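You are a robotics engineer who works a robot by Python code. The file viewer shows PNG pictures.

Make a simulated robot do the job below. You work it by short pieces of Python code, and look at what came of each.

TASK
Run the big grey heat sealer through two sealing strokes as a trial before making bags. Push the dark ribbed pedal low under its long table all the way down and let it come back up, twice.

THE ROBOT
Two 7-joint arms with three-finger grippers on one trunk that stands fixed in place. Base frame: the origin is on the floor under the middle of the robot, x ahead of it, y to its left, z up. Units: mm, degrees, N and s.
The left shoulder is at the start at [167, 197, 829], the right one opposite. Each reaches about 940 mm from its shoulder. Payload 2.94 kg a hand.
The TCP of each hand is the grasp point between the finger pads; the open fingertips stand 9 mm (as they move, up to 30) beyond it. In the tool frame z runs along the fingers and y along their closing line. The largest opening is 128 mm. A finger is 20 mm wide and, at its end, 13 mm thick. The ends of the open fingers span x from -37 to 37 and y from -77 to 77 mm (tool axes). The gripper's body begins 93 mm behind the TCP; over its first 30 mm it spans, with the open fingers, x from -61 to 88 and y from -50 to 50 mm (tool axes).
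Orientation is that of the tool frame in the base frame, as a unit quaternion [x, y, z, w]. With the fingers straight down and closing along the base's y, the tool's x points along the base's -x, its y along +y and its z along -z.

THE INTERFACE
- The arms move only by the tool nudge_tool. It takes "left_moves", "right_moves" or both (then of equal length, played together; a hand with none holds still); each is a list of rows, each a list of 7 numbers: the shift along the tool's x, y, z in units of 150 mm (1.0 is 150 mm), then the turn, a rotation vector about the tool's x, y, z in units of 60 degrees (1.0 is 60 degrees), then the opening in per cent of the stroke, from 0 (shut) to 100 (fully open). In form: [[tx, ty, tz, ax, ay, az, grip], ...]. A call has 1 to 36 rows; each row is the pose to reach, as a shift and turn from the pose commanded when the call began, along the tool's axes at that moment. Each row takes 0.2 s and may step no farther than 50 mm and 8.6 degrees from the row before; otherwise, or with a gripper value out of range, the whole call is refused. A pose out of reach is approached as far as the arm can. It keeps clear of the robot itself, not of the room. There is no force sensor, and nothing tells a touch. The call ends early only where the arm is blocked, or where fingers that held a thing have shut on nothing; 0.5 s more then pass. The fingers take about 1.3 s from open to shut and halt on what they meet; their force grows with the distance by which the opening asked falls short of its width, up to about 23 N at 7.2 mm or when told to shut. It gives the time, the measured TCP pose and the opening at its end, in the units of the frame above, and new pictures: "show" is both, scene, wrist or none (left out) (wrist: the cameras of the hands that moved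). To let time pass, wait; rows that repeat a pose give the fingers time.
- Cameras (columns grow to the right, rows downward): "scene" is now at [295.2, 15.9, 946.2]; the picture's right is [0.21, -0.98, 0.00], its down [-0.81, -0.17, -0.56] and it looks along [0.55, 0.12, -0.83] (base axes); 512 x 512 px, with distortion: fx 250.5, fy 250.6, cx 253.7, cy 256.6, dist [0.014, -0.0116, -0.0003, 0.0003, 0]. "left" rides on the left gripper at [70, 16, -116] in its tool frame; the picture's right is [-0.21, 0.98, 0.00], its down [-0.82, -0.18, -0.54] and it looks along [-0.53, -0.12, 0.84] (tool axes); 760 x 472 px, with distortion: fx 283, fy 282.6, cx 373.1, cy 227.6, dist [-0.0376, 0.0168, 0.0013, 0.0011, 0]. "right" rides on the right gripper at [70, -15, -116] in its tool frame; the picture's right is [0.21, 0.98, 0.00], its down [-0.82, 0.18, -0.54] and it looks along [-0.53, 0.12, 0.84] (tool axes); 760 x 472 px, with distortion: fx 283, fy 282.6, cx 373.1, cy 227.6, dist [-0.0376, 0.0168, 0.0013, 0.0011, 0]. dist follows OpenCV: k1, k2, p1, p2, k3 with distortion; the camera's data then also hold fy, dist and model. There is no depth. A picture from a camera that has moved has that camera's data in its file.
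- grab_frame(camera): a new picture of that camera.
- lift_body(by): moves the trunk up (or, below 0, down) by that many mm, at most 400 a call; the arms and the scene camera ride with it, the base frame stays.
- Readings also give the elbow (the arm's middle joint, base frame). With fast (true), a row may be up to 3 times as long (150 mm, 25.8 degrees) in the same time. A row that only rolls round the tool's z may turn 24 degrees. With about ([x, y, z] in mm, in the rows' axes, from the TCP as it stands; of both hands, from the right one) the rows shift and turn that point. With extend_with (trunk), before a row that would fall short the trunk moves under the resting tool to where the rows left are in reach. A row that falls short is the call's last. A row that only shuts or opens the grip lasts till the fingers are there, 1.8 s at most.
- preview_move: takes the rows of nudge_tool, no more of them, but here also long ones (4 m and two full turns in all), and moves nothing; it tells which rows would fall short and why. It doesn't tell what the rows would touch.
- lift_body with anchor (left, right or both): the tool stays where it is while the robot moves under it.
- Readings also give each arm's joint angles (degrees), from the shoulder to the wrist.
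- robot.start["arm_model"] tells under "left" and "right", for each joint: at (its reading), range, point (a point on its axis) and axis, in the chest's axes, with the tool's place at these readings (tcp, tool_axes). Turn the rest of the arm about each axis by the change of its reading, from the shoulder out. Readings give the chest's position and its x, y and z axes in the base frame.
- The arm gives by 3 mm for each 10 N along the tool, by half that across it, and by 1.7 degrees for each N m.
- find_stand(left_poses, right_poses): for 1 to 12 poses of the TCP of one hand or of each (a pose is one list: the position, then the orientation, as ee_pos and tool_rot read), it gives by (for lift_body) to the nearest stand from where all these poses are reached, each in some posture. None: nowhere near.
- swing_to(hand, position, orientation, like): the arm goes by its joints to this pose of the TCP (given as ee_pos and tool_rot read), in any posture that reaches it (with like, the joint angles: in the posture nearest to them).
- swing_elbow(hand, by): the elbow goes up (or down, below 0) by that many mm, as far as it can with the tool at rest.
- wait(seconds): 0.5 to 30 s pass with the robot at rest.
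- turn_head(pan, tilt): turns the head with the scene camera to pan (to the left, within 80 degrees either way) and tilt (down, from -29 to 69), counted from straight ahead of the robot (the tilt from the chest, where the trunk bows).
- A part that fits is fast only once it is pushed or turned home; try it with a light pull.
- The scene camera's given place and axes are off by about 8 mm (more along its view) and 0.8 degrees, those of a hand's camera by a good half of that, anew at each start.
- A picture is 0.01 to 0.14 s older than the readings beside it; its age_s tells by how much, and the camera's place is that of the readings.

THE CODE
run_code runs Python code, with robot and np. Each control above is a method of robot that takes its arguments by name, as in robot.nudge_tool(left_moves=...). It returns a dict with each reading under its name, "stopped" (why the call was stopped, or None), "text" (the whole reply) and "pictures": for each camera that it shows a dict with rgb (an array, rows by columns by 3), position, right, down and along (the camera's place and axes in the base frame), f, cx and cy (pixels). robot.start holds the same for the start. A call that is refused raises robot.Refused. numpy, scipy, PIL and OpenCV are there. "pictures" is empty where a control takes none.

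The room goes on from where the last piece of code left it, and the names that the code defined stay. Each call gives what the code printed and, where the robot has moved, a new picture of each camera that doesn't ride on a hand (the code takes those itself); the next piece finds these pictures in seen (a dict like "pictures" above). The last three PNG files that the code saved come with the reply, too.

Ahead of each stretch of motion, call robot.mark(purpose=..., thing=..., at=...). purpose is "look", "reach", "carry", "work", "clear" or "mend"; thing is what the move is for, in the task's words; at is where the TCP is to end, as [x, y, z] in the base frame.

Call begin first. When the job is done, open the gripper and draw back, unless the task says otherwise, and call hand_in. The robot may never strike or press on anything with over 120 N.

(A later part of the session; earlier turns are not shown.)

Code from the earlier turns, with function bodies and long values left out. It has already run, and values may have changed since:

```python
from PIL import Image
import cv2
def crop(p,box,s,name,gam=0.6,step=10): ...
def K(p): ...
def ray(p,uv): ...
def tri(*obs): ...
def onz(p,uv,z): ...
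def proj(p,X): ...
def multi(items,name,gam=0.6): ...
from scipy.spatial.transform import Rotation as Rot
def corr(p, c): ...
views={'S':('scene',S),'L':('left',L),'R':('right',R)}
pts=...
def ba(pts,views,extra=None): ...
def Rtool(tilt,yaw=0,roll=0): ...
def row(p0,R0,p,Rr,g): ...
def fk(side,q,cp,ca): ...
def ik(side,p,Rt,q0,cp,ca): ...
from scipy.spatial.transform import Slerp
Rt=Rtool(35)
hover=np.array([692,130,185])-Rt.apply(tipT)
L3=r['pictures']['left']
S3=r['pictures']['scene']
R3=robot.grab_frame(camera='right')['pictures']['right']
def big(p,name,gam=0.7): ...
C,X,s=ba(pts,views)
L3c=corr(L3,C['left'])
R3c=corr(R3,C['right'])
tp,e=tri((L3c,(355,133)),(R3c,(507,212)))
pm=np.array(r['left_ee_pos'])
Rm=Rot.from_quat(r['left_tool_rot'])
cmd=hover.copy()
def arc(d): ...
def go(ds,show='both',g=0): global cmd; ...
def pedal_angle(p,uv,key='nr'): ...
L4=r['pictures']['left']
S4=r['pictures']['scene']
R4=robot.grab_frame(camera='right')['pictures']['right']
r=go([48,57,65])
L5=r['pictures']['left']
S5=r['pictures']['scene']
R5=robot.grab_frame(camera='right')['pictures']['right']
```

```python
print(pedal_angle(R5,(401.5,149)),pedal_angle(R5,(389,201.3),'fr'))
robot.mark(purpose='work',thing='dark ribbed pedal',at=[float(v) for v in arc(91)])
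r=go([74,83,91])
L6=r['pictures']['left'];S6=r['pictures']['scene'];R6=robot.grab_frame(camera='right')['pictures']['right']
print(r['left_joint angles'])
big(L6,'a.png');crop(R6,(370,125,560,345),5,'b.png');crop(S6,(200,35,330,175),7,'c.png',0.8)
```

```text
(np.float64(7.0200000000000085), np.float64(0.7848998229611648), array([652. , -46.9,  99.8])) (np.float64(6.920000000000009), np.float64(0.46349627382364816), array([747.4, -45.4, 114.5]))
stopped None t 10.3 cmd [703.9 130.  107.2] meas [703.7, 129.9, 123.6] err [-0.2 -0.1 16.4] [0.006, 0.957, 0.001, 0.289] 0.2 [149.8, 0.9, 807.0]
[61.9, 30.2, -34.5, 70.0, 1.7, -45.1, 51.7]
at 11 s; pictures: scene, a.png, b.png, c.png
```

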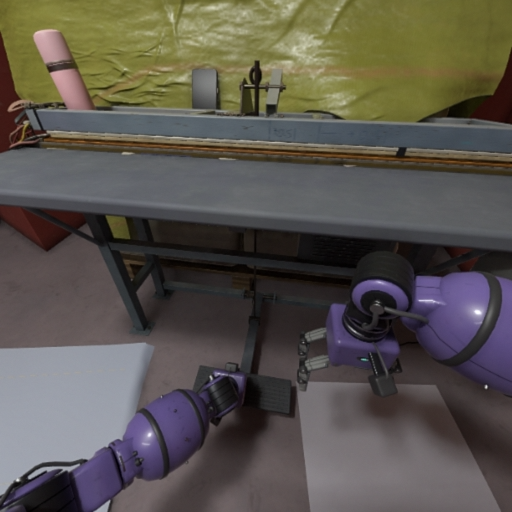

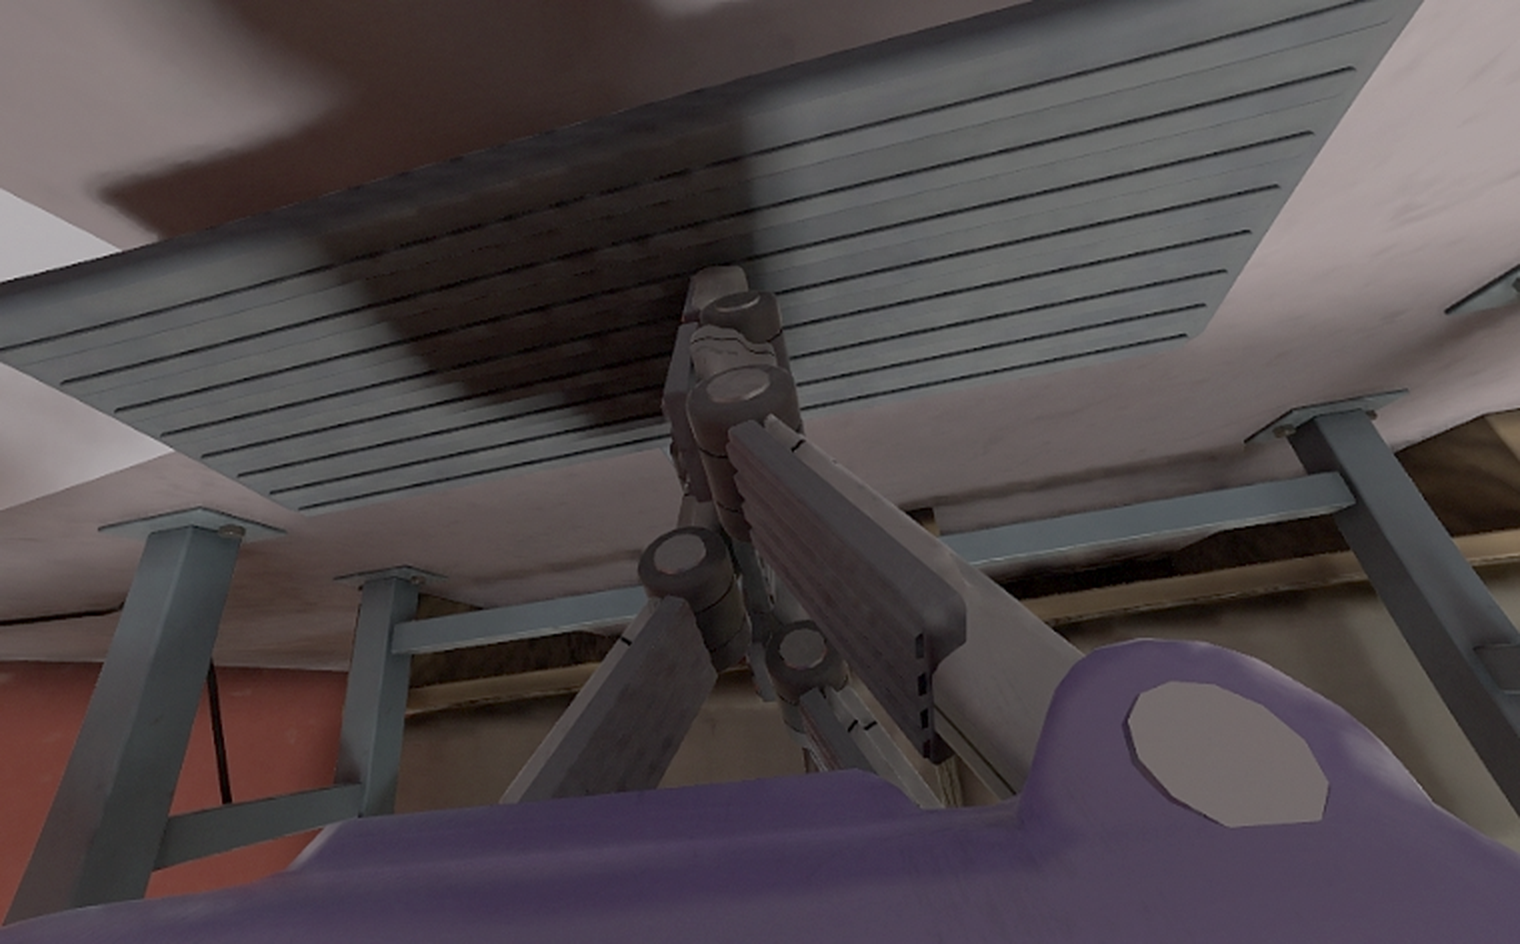

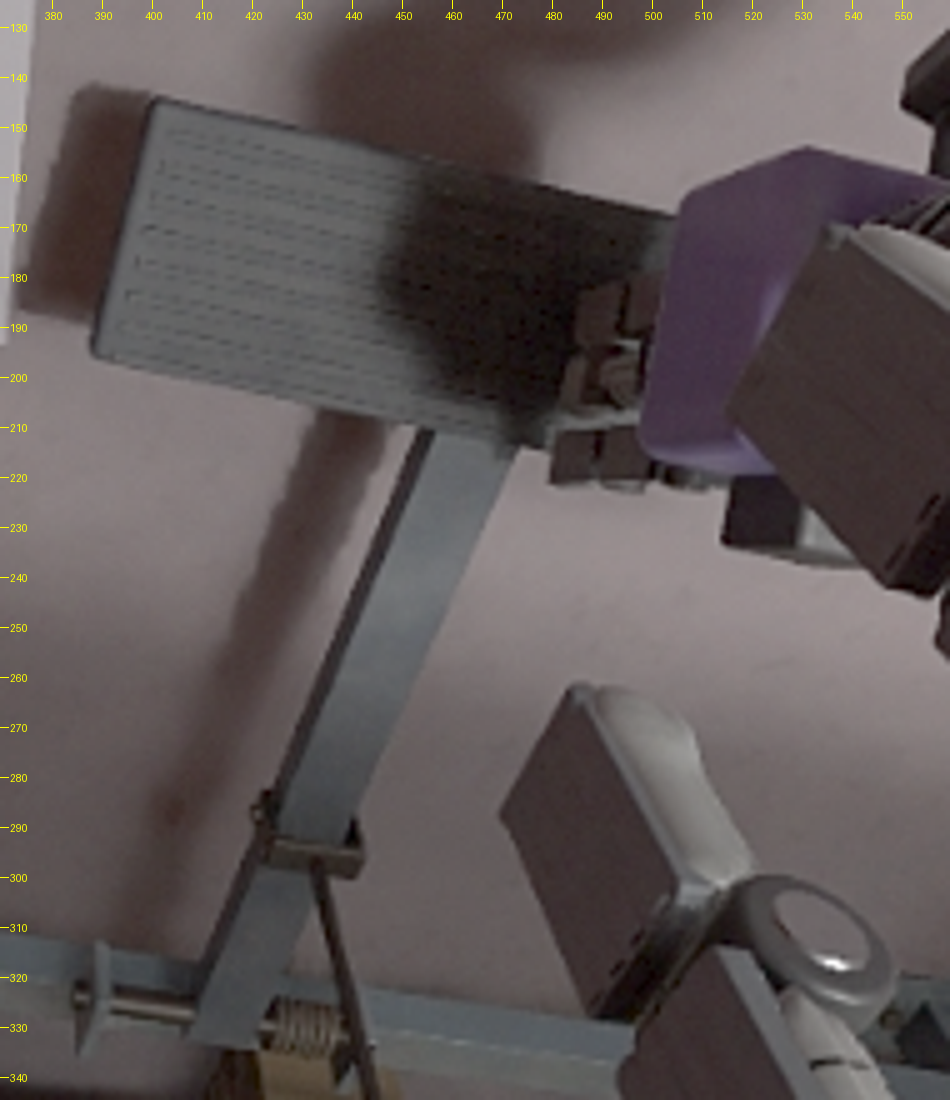

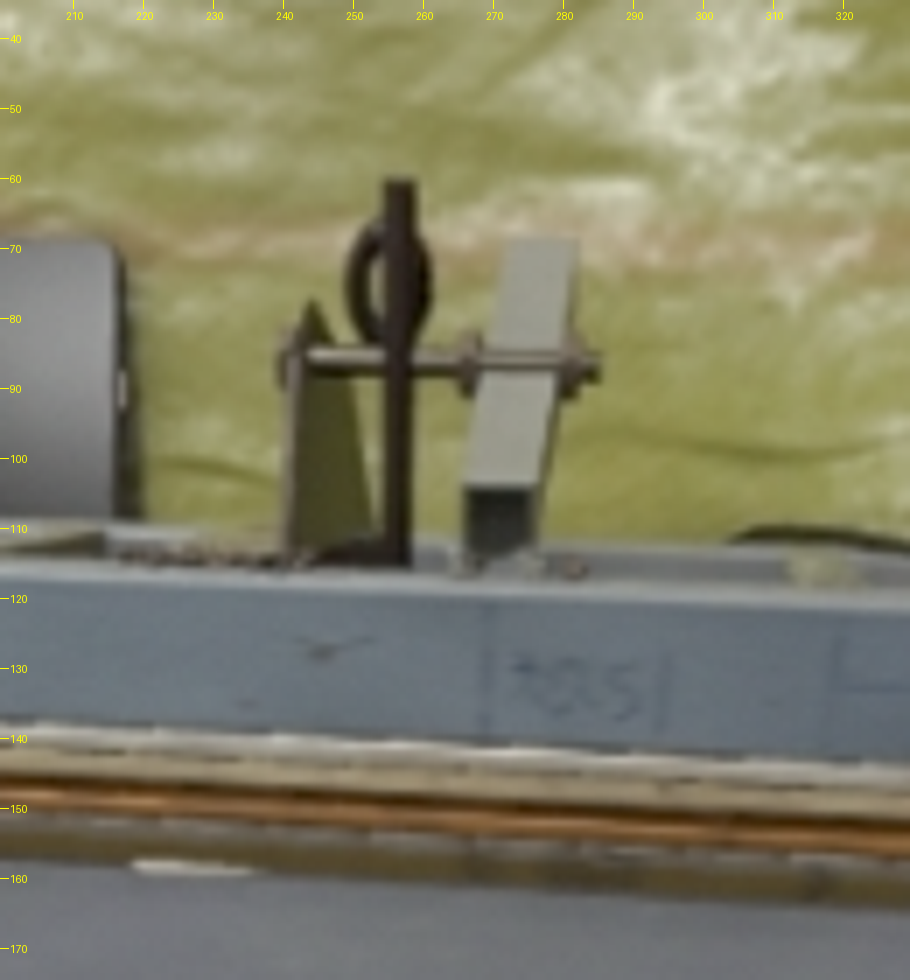

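```python
print(pedal_angle(R6,(400,144.7)),pedal_angle(R6,(388.3,196),'fr'))
robot.mark(purpose='work',thing='dark ribbed pedal',at=[float(v) for v in arc(100)])
r=go([96,100])
L7=r['pictures']['left'];S7=r['pictures']['scene'];R7=robot.grab_frame(camera='right')['pictures']['right']
print(r['left_joint angles'])
def shift(a,b,box):
    g=lambda p:cv2.cvtColor(p['rgb'],cv2.COLOR_RGB2GRAY).astype(np.float32)
    A=g(a)[box[1]:box[3],box[0]:box[2]]
    W=np.array([[1,0,box[0]],[0,1,box[1]]],np.float32)
    cc,W=cv2.findTransformECC(A,g(b),W,cv2.MOTION_TRANSLATION,(3,200,1e-6),None,3)
    return round(float(W[0,2]-box[0]),2),round(float(W[1,2]-box[1]),2),round(cc,3)
print('bar',shift(S6,S7,(240,122,300,146)),'bg',shift(S6,S7,(185,60,225,100)),'pedal',shift(R6,R7,(394,140,440,165)))
crop(R7,(370,125,560,345),5,'b.png');crop(S7,(200,35,330,175),7,'c.png',0.8)
```

```text
(np.float64(10.940000000000012), np.float64(0.6641993696872108), array([653.4, -46.9,  69.6])) (np.float64(10.58000000000001), np.float64(0.6021155222846813), array([747.6, -45.4,  92.4]))
stopped None t 11.7 cmd [704.9 130.   98.2] meas [704.5, 130.6, 113.6] err [-0.4  0.6 15.4] [0.005, 0.957, 0.002, 0.29] 0.2 [149.7, 0.8, 807.0]
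[62.3, 29.5, -34.5, 67.5, 1.4, -43.3, 51.7]
bar (-0.8, 2.24, 0.943) bg (-0.05, 0.04, 0.998) pedal (-0.22, -1.03, 0.983)
at 12 s; pictures: scene, b.png, c.png
```

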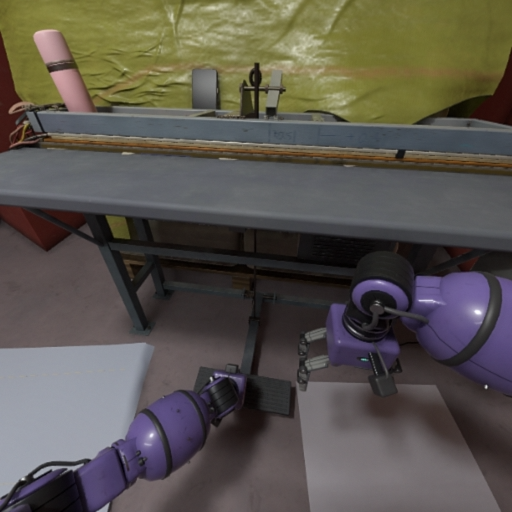

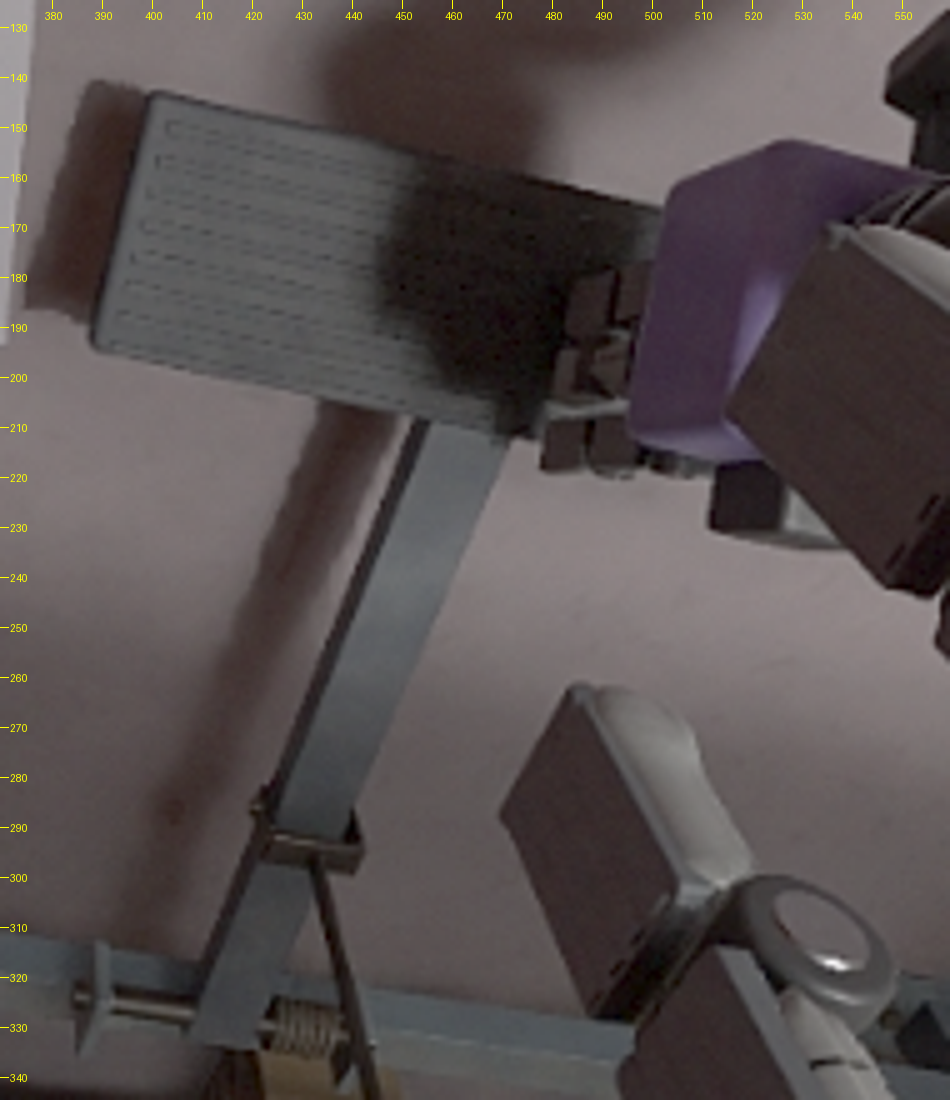

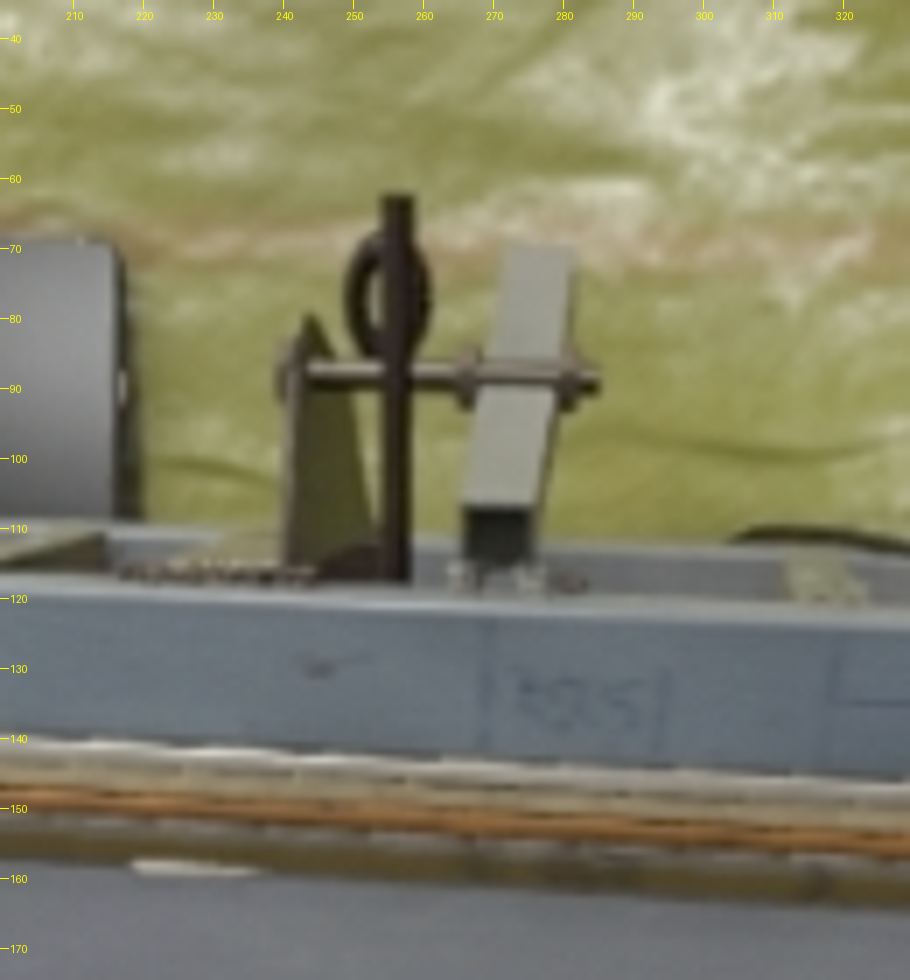

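```python
robot.mark(purpose='work',thing='dark ribbed pedal',at=[float(v) for v in arc(107)])
r=go([104,107])
L8=r['pictures']['left'];S8=r['pictures']['scene'];R8=robot.grab_frame(camera='right')['pictures']['right']
print(r['left_joint angles'])
print('bar',shift(S7,S8,(240,122,300,146)),'rod',shift(S7,S8,(245,55,265,85)),'bg',shift(S7,S8,(185,60,225,100)),'pedal',shift(R7,R8,(394,140,440,165)))
crop(R8,(370,125,560,345),5,'b.png');crop(S8,(200,35,330,175),7,'c.png',0.8)
```

```text
stopped None t 12.8 cmd [705.8 130.   91.2] meas [705.9, 131.8, 109.0] err [ 0.1  1.8 17.8] [0.006, 0.958, 0.002, 0.288] 0.2 [149.1, -0.5, 809.3]
[62.7, 29.0, -34.6, 65.9, 1.5, -42.5, 51.5]
bar (0.64, 1.32, 0.903) rod (-0.03, 0.95, 0.997) bg (0.07, 0.22, 0.997) pedal (-0.23, -0.64, 0.994)
at 13 s; pictures: scene, b.png, c.png
```

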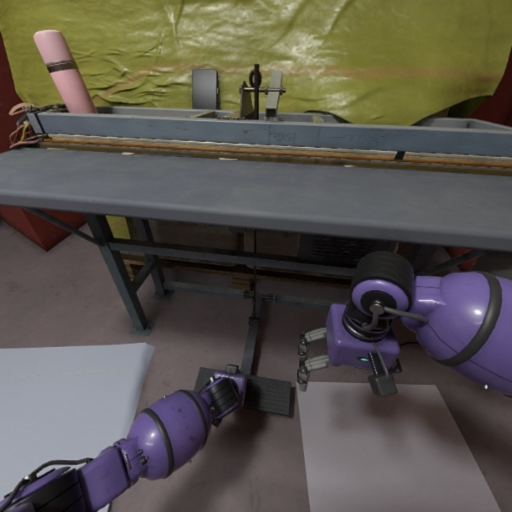

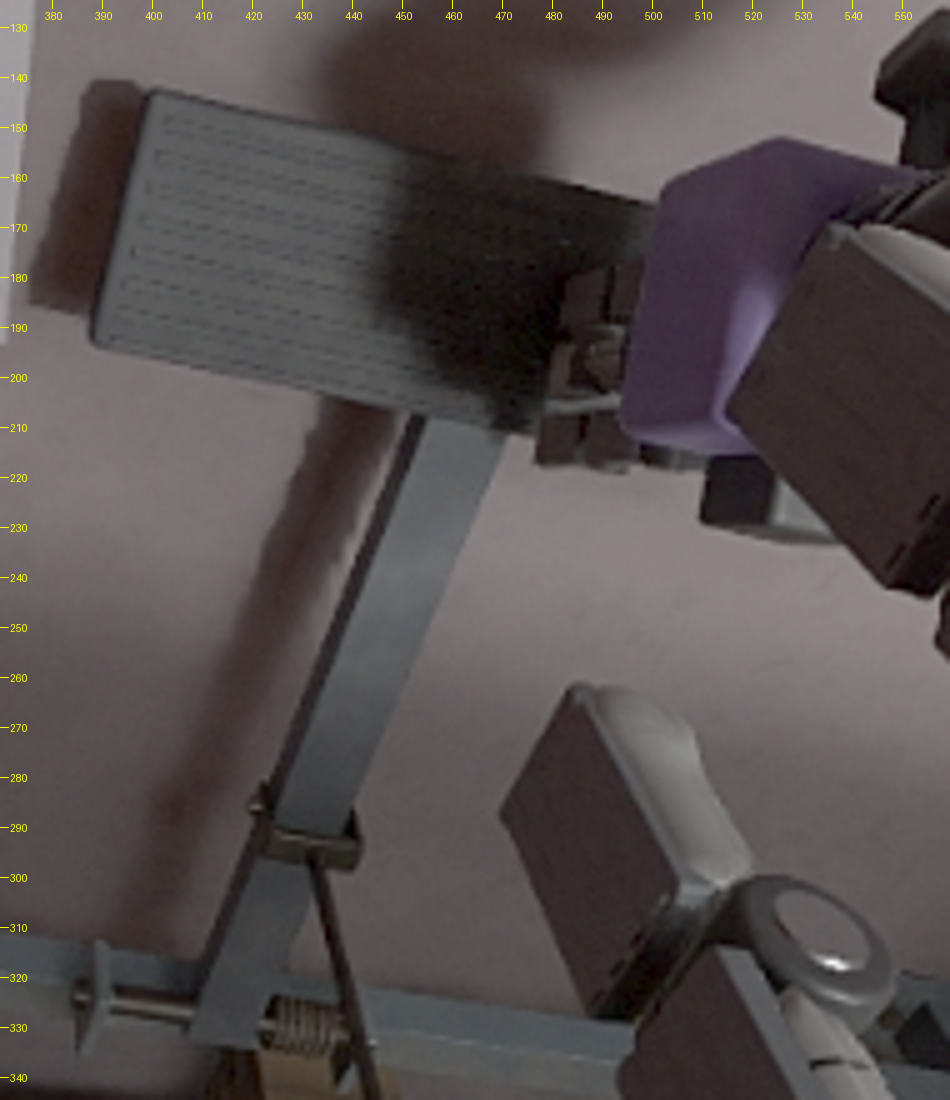

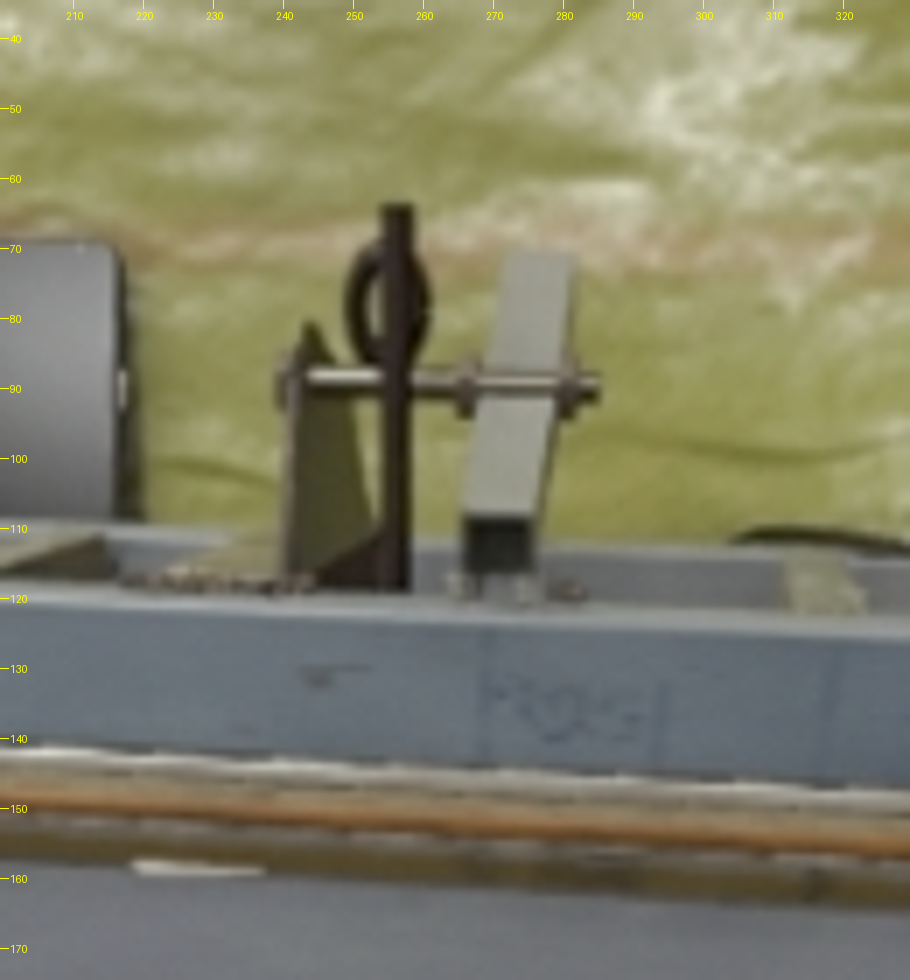

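```python
print(r['text'])
robot.mark(purpose='work',thing='dark ribbed pedal',at=[float(v) for v in arc(111)])
r=go([111])
L9=r['pictures']['left'];S9=r['pictures']['scene'];R9=robot.grab_frame(camera='right')['pictures']['right']
print(r['text'])
print('rod',shift(S8,S9,(245,55,265,85)),'bg',shift(S8,S9,(185,60,225,100)),'pedal',shift(R8,R9,(394,140,440,165)),'hinge',shift(R8,R9,(375,305,405,340)))
crop(R9,(370,125,560,345),5,'b.png');crop(S9,(200,35,330,175),7,'c.png',0.8)
```

```text
time: 12.8
left_ee_pos: [705.9, 131.8, 109.0]
left_tool_rot: [0.006, 0.958, 0.002, 0.288]
left_width: 0.2
left_joint angles: [62.7, 29.0, -34.6, 65.9, 1.5, -42.5, 51.5]
left_elbow: [321.7, 291.4, 462.5]
right_ee_pos: [584.5, -111.9, 463.8]
right_tool_rot: [0.0, 1.0, 0.0, 0.001]
right_width: 128.1
right_joint angles: [92.3, 63.5, -48.0, 119.1, -108.9, 98.0, -108.6]
right_elbow: [453.4, -419.7, 663.4]
left joints allow a turn about the tool's z of: [150.0, -90.0]
trunk travel left (down, up): [-6.0, 541.0]
chest position: [149.1, -0.5, 809.3]
chest axes: [[0.6766, 0.0005, -0.7363], [-0.0001, 1.0, 0.0007], [0.7364, -0.0004, 0.6766]]
head pan, tilt: [10.0, 38.0]
stopped stopped in row 1 (left hand): the arm was blocked; the commanded pose is now the measured one t 14.2 cmd [706.4 130.   87.2] meas [705.4, 129.1, 121.9] err [-1.  -0.9 34.7] [0.011, 0.963, 0.005, 0.27] 0.2 [149.7, 0.3, 808.3]
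time: 14.2
left_ee_pos: [705.4, 129.1, 121.9]
left_tool_rot: [0.011, 0.963, 0.005, 0.27]
left_width: 0.2
left_joint angles: [63.2, 30.5, -34.8, 69.4, 5.3, -46.8, 48.9]
left_elbow: [326.6, 296.5, 466.0]
right_ee_pos: [584.8, -111.9, 463.3]
right_tool_rot: [0.0, 1.0, 0.0, 0.001]
right_width: 128.1
right_joint angles: [92.3, 63.6, -48.0, 119.1, -108.9, 98.0, -108.6]
right_elbow: [453.4, -419.7, 663.4]
left joints allow a turn about the tool's z of: [150.0, -90.0]
trunk travel left (down, up): [-6.0, 541.0]
chest position: [149.7, 0.3, 808.3]
chest axes: [[0.6759, 0.0003, -0.737], [0.0, 1.0, 0.0005], [0.737, -0.0004, 0.6759]]
head pan, tilt: [10.0, 38.0]
stopped in row 1 (left hand): the arm was blocked; the commanded pose is now the measured one
rod (0.18, -3.09, 0.977) bg (-0.13, -0.14, 0.994) pedal (-0.04, 1.48, 0.907) hinge (0.03, 0.31, 0.988)
at 14 s; pictures: scene, b.png, c.png
```

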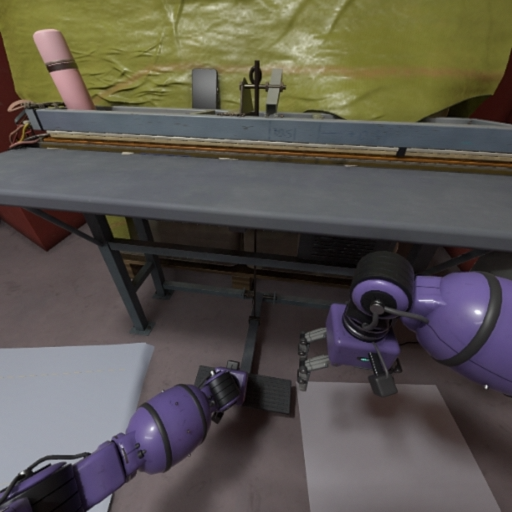

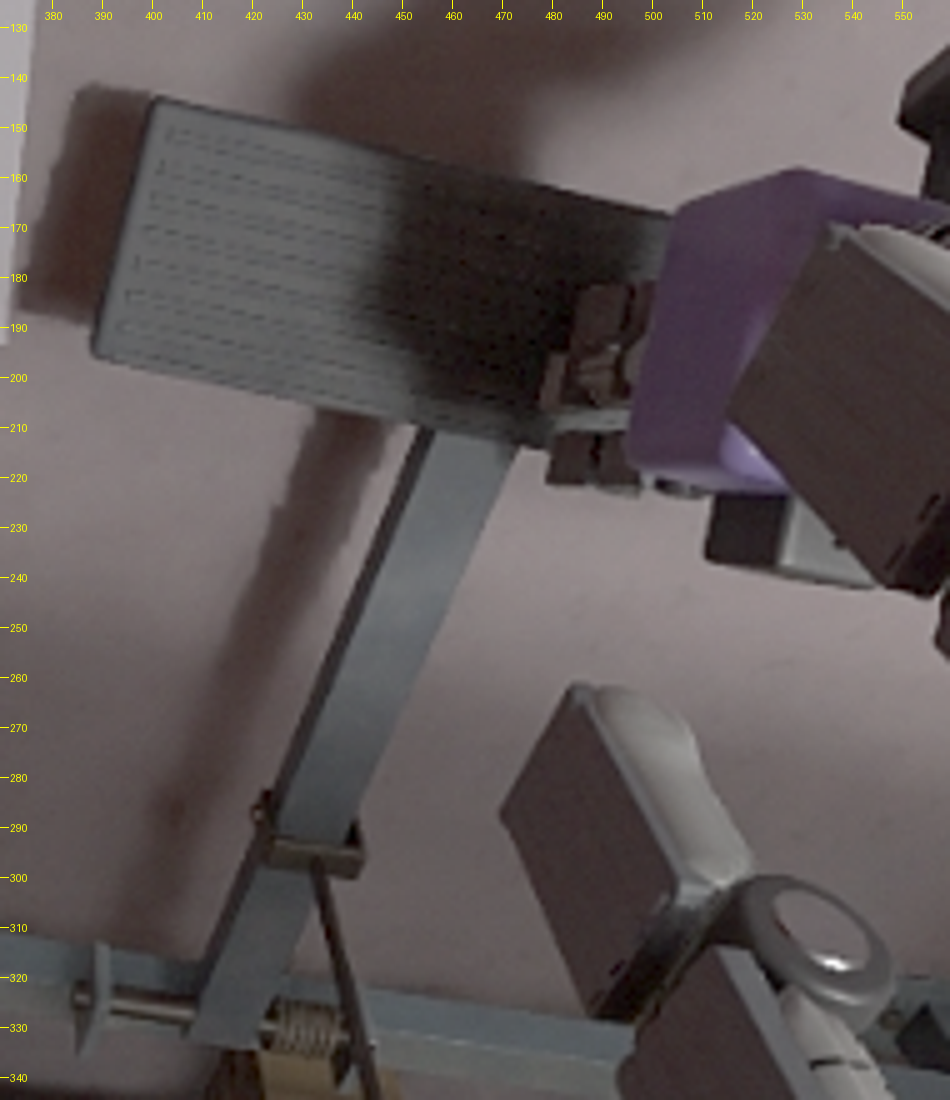

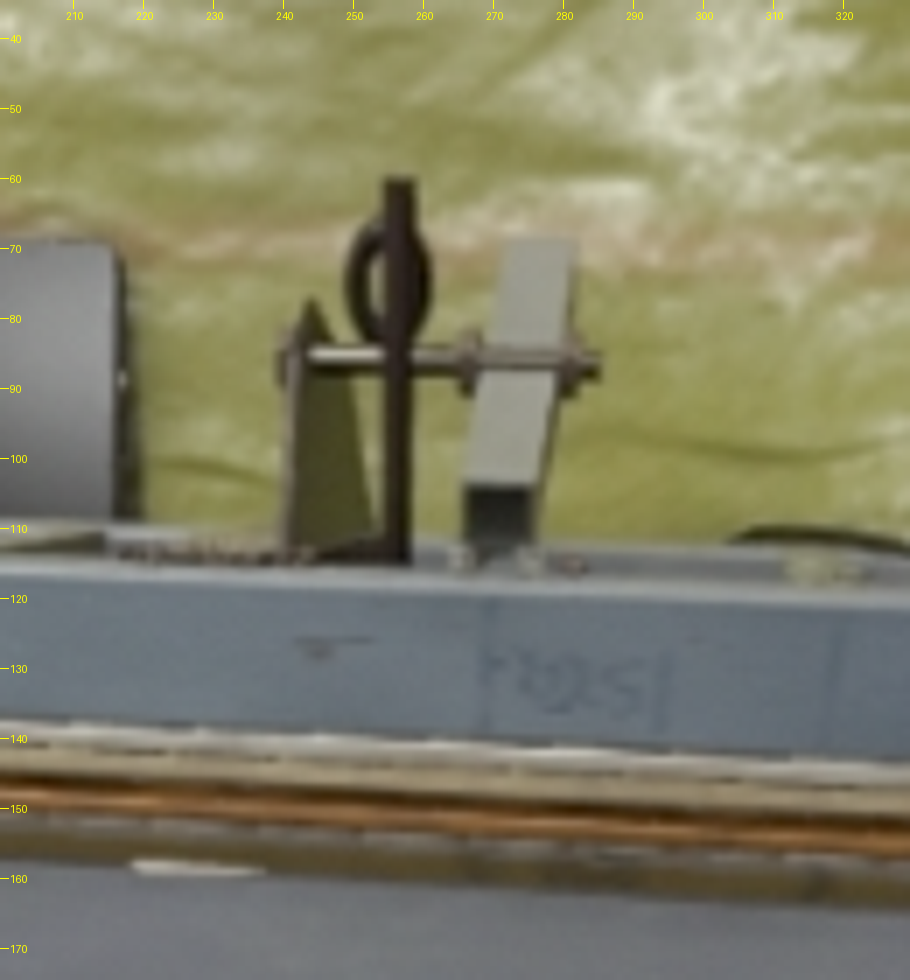

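```python
pc=np.array([705.9,131.5,109.0]);Rc=Rot.from_quat([0.007,0.959,0.002,0.285])
ds=[78,62,44,26,10,-2,-10]
sl=Slerp([0,1],Rot.concatenate([Rc,Rt]))
rr=[row(pc,Rc,arc(d),sl((i+1)/len(ds)),0) for i,d in enumerate(ds)]
robot.mark(purpose='work',thing='dark ribbed pedal',at=[float(v) for v in arc(-10)])
r=robot.nudge_tool(left_moves=rr,show='both');print(r['text'],arc(-10))
L10=r['pictures']['left'];S10=r['pictures']['scene'];R10=robot.grab_frame(camera='right')['pictures']['right']
print('rod',shift(S3,S10,(245,38,265,75)),'bg',shift(S3,S10,(185,55,225,90)),'pedal',shift(R3,R10,(394,155,440,185)),'hinge',shift(R3,R10,(375,305,405,340)))
big(L10,'a.png');crop(R10,(370,125,560,345),5,'b.png');crop(S10,(200,35,330,175),7,'c.png',0.8)
```

```text
time: 16.3
left_ee_pos: [704.5, 130.3, 204.0]
left_tool_rot: [0.001, 0.954, -0.002, 0.299]
left_width: 0.2
left_joint angles: [59.6, 35.6, -32.0, 87.8, 5.0, -57.2, 50.7]
left_elbow: [308.8, 334.0, 472.7]
right_ee_pos: [586.7, -111.1, 462.8]
right_tool_rot: [0.0, 1.0, 0.0, 0.0]
right_width: 128.1
right_joint angles: [92.3, 63.6, -47.9, 119.1, -108.8, 98.0, -108.6]
right_elbow: [453.4, -419.7, 663.4]
left joints allow a turn about the tool's z of: [140.0, -90.0]
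trunk travel left (down, up): [-6.0, 541.0]
chest position: [152.1, -0.4, 806.6]
chest axes: [[0.6739, 0.0, -0.7388], [0.0, 1.0, 0.0], [0.7388, 0.0, 0.6739]]
head pan, tilt: [10.0, 38.0] [705.2 130.  208.2]
rod (0.08, -0.38, 0.996) bg (0.06, -0.3, 0.998) pedal (0.11, 0.33, 0.98) hinge (-0.02, -0.06, 0.994)
at 16 s; pictures: scene, a.png, b.png, c.png
```

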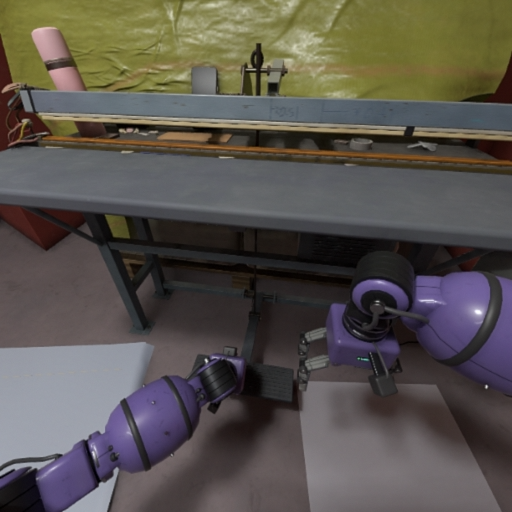

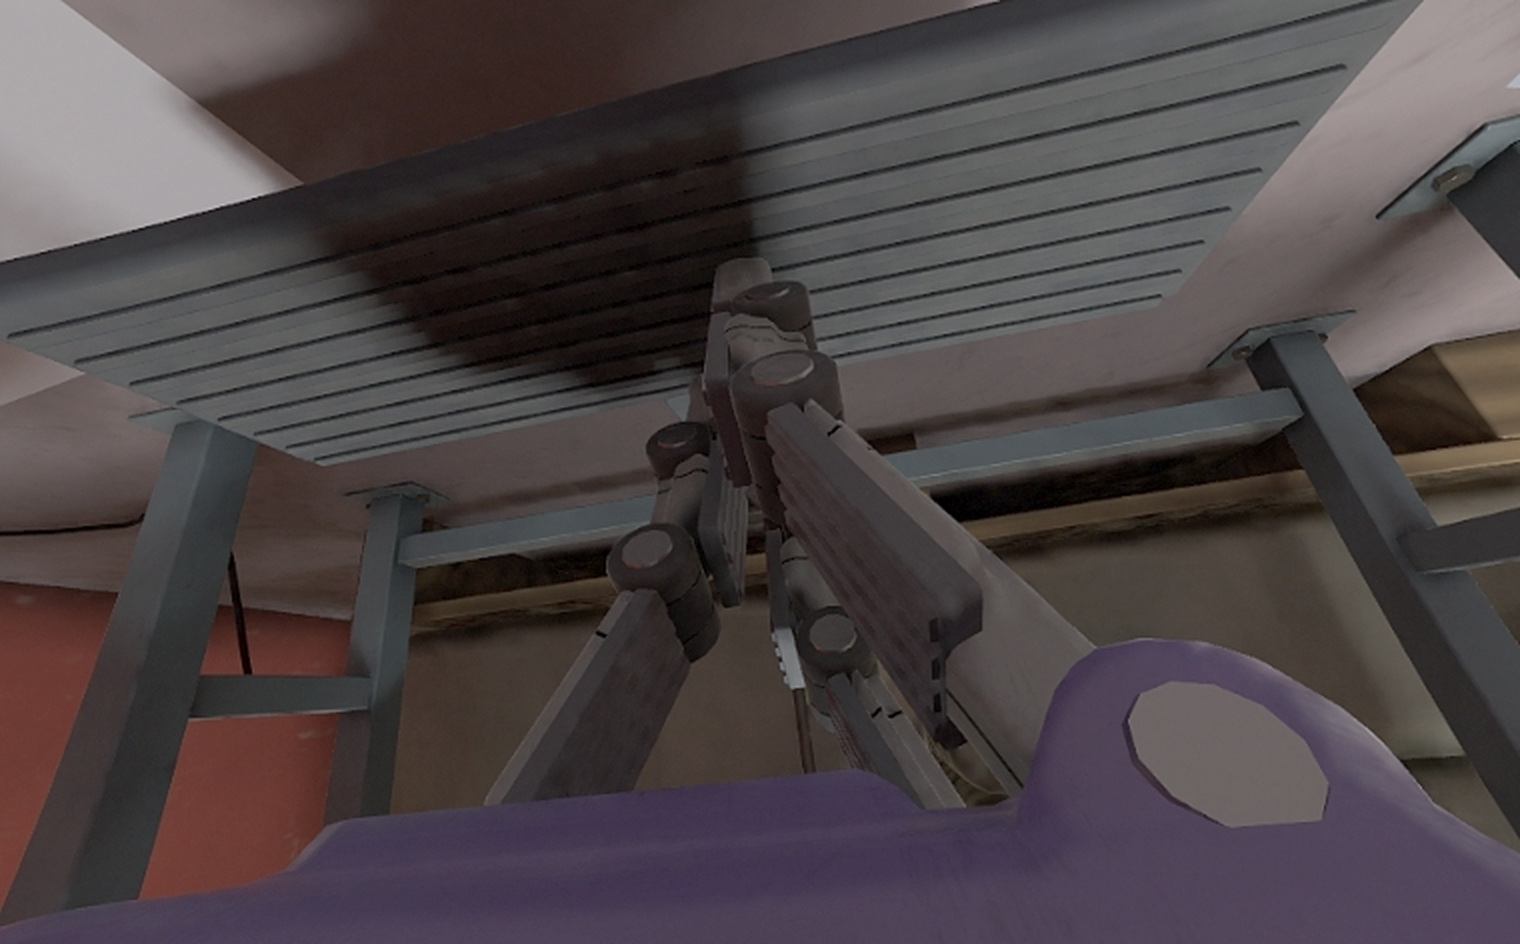

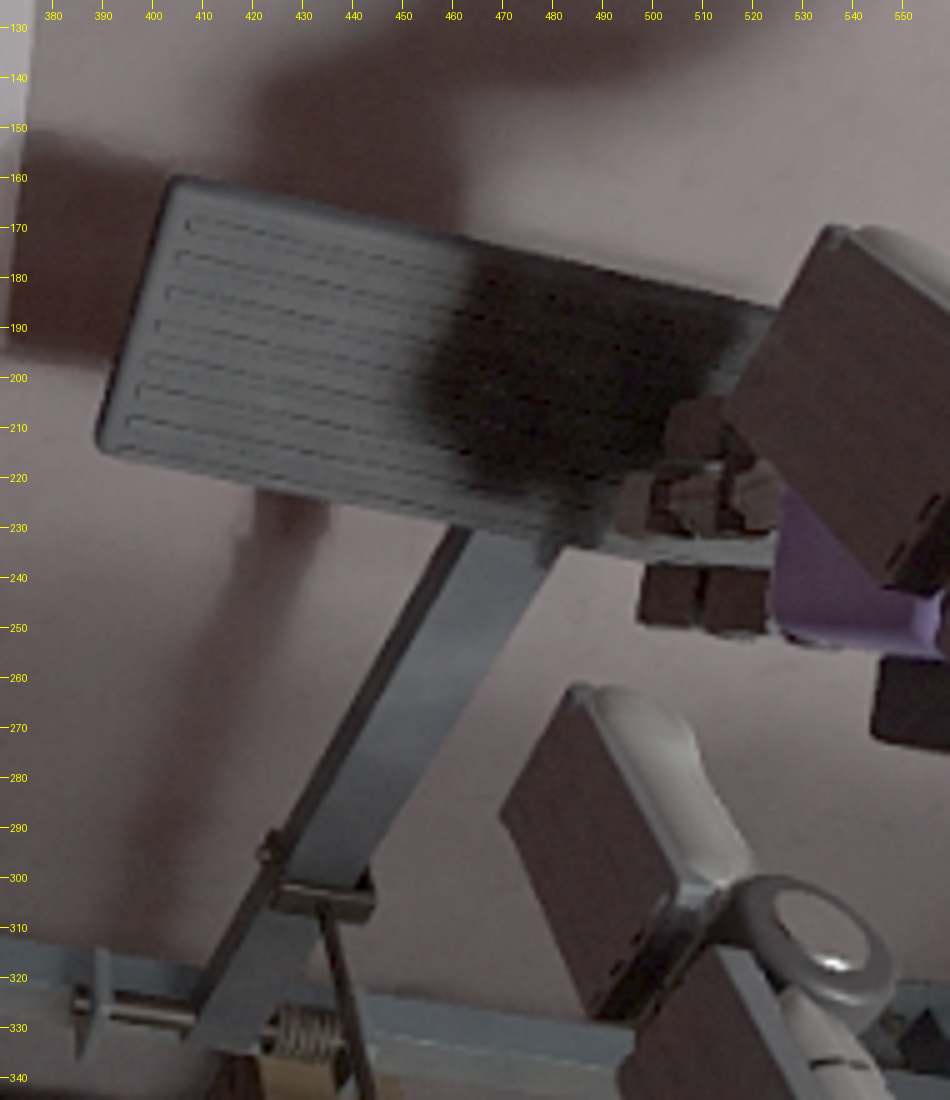

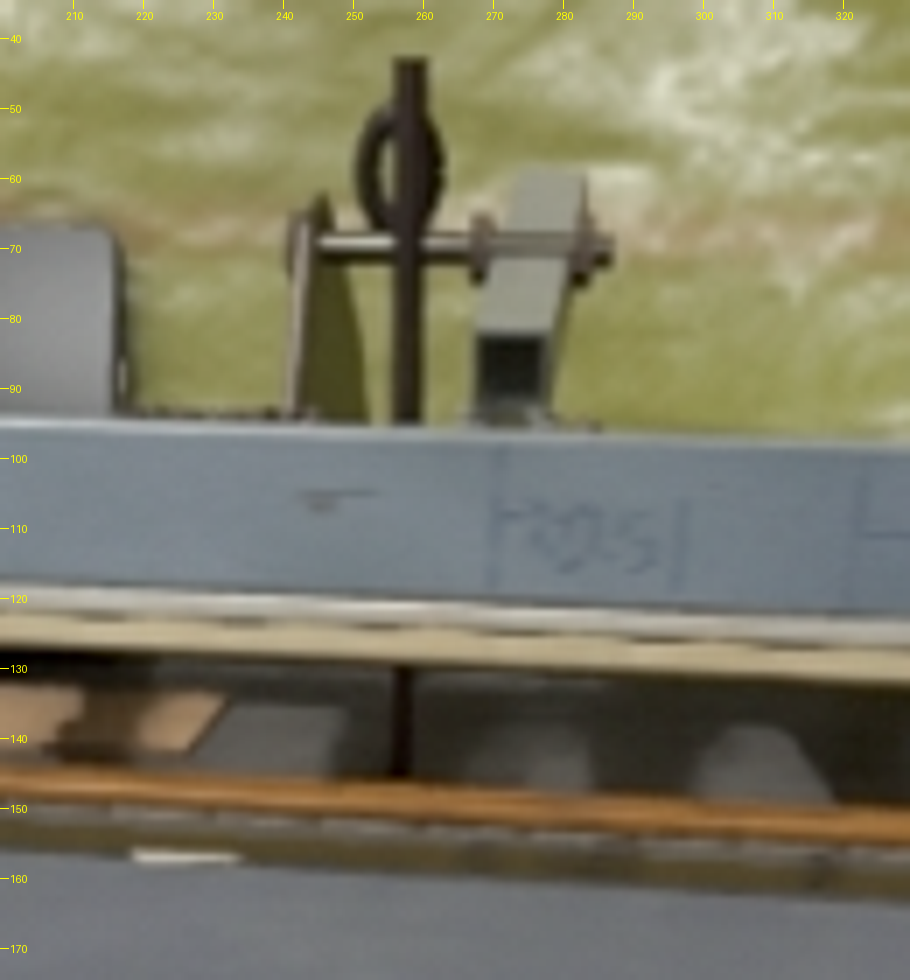

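```python
g=robot.grab_frame(camera='left');print(g['text']);print(g['pictures']['left']['position'],L10['position'])
W=Image.new('RGB',(1440,1080))
for j,p in enumerate([S6,S7,S8]):
    for i,box in enumerate([(20,110,80,155),(370,130,430,175),(452,135,512,180)]):
        W.paste(Image.fromarray(p['rgb']).crop(box).resize((480,360),Image.BICUBIC),(480*i,360*j))
W.save('a.png')
big(L9,'b.png');big(L8,'c.png')
```

```text
taken
[581.6 145.1 259.6] [581.6 145.1 259.6]
at 16 s; pictures: a.png, b.png, c.png
```

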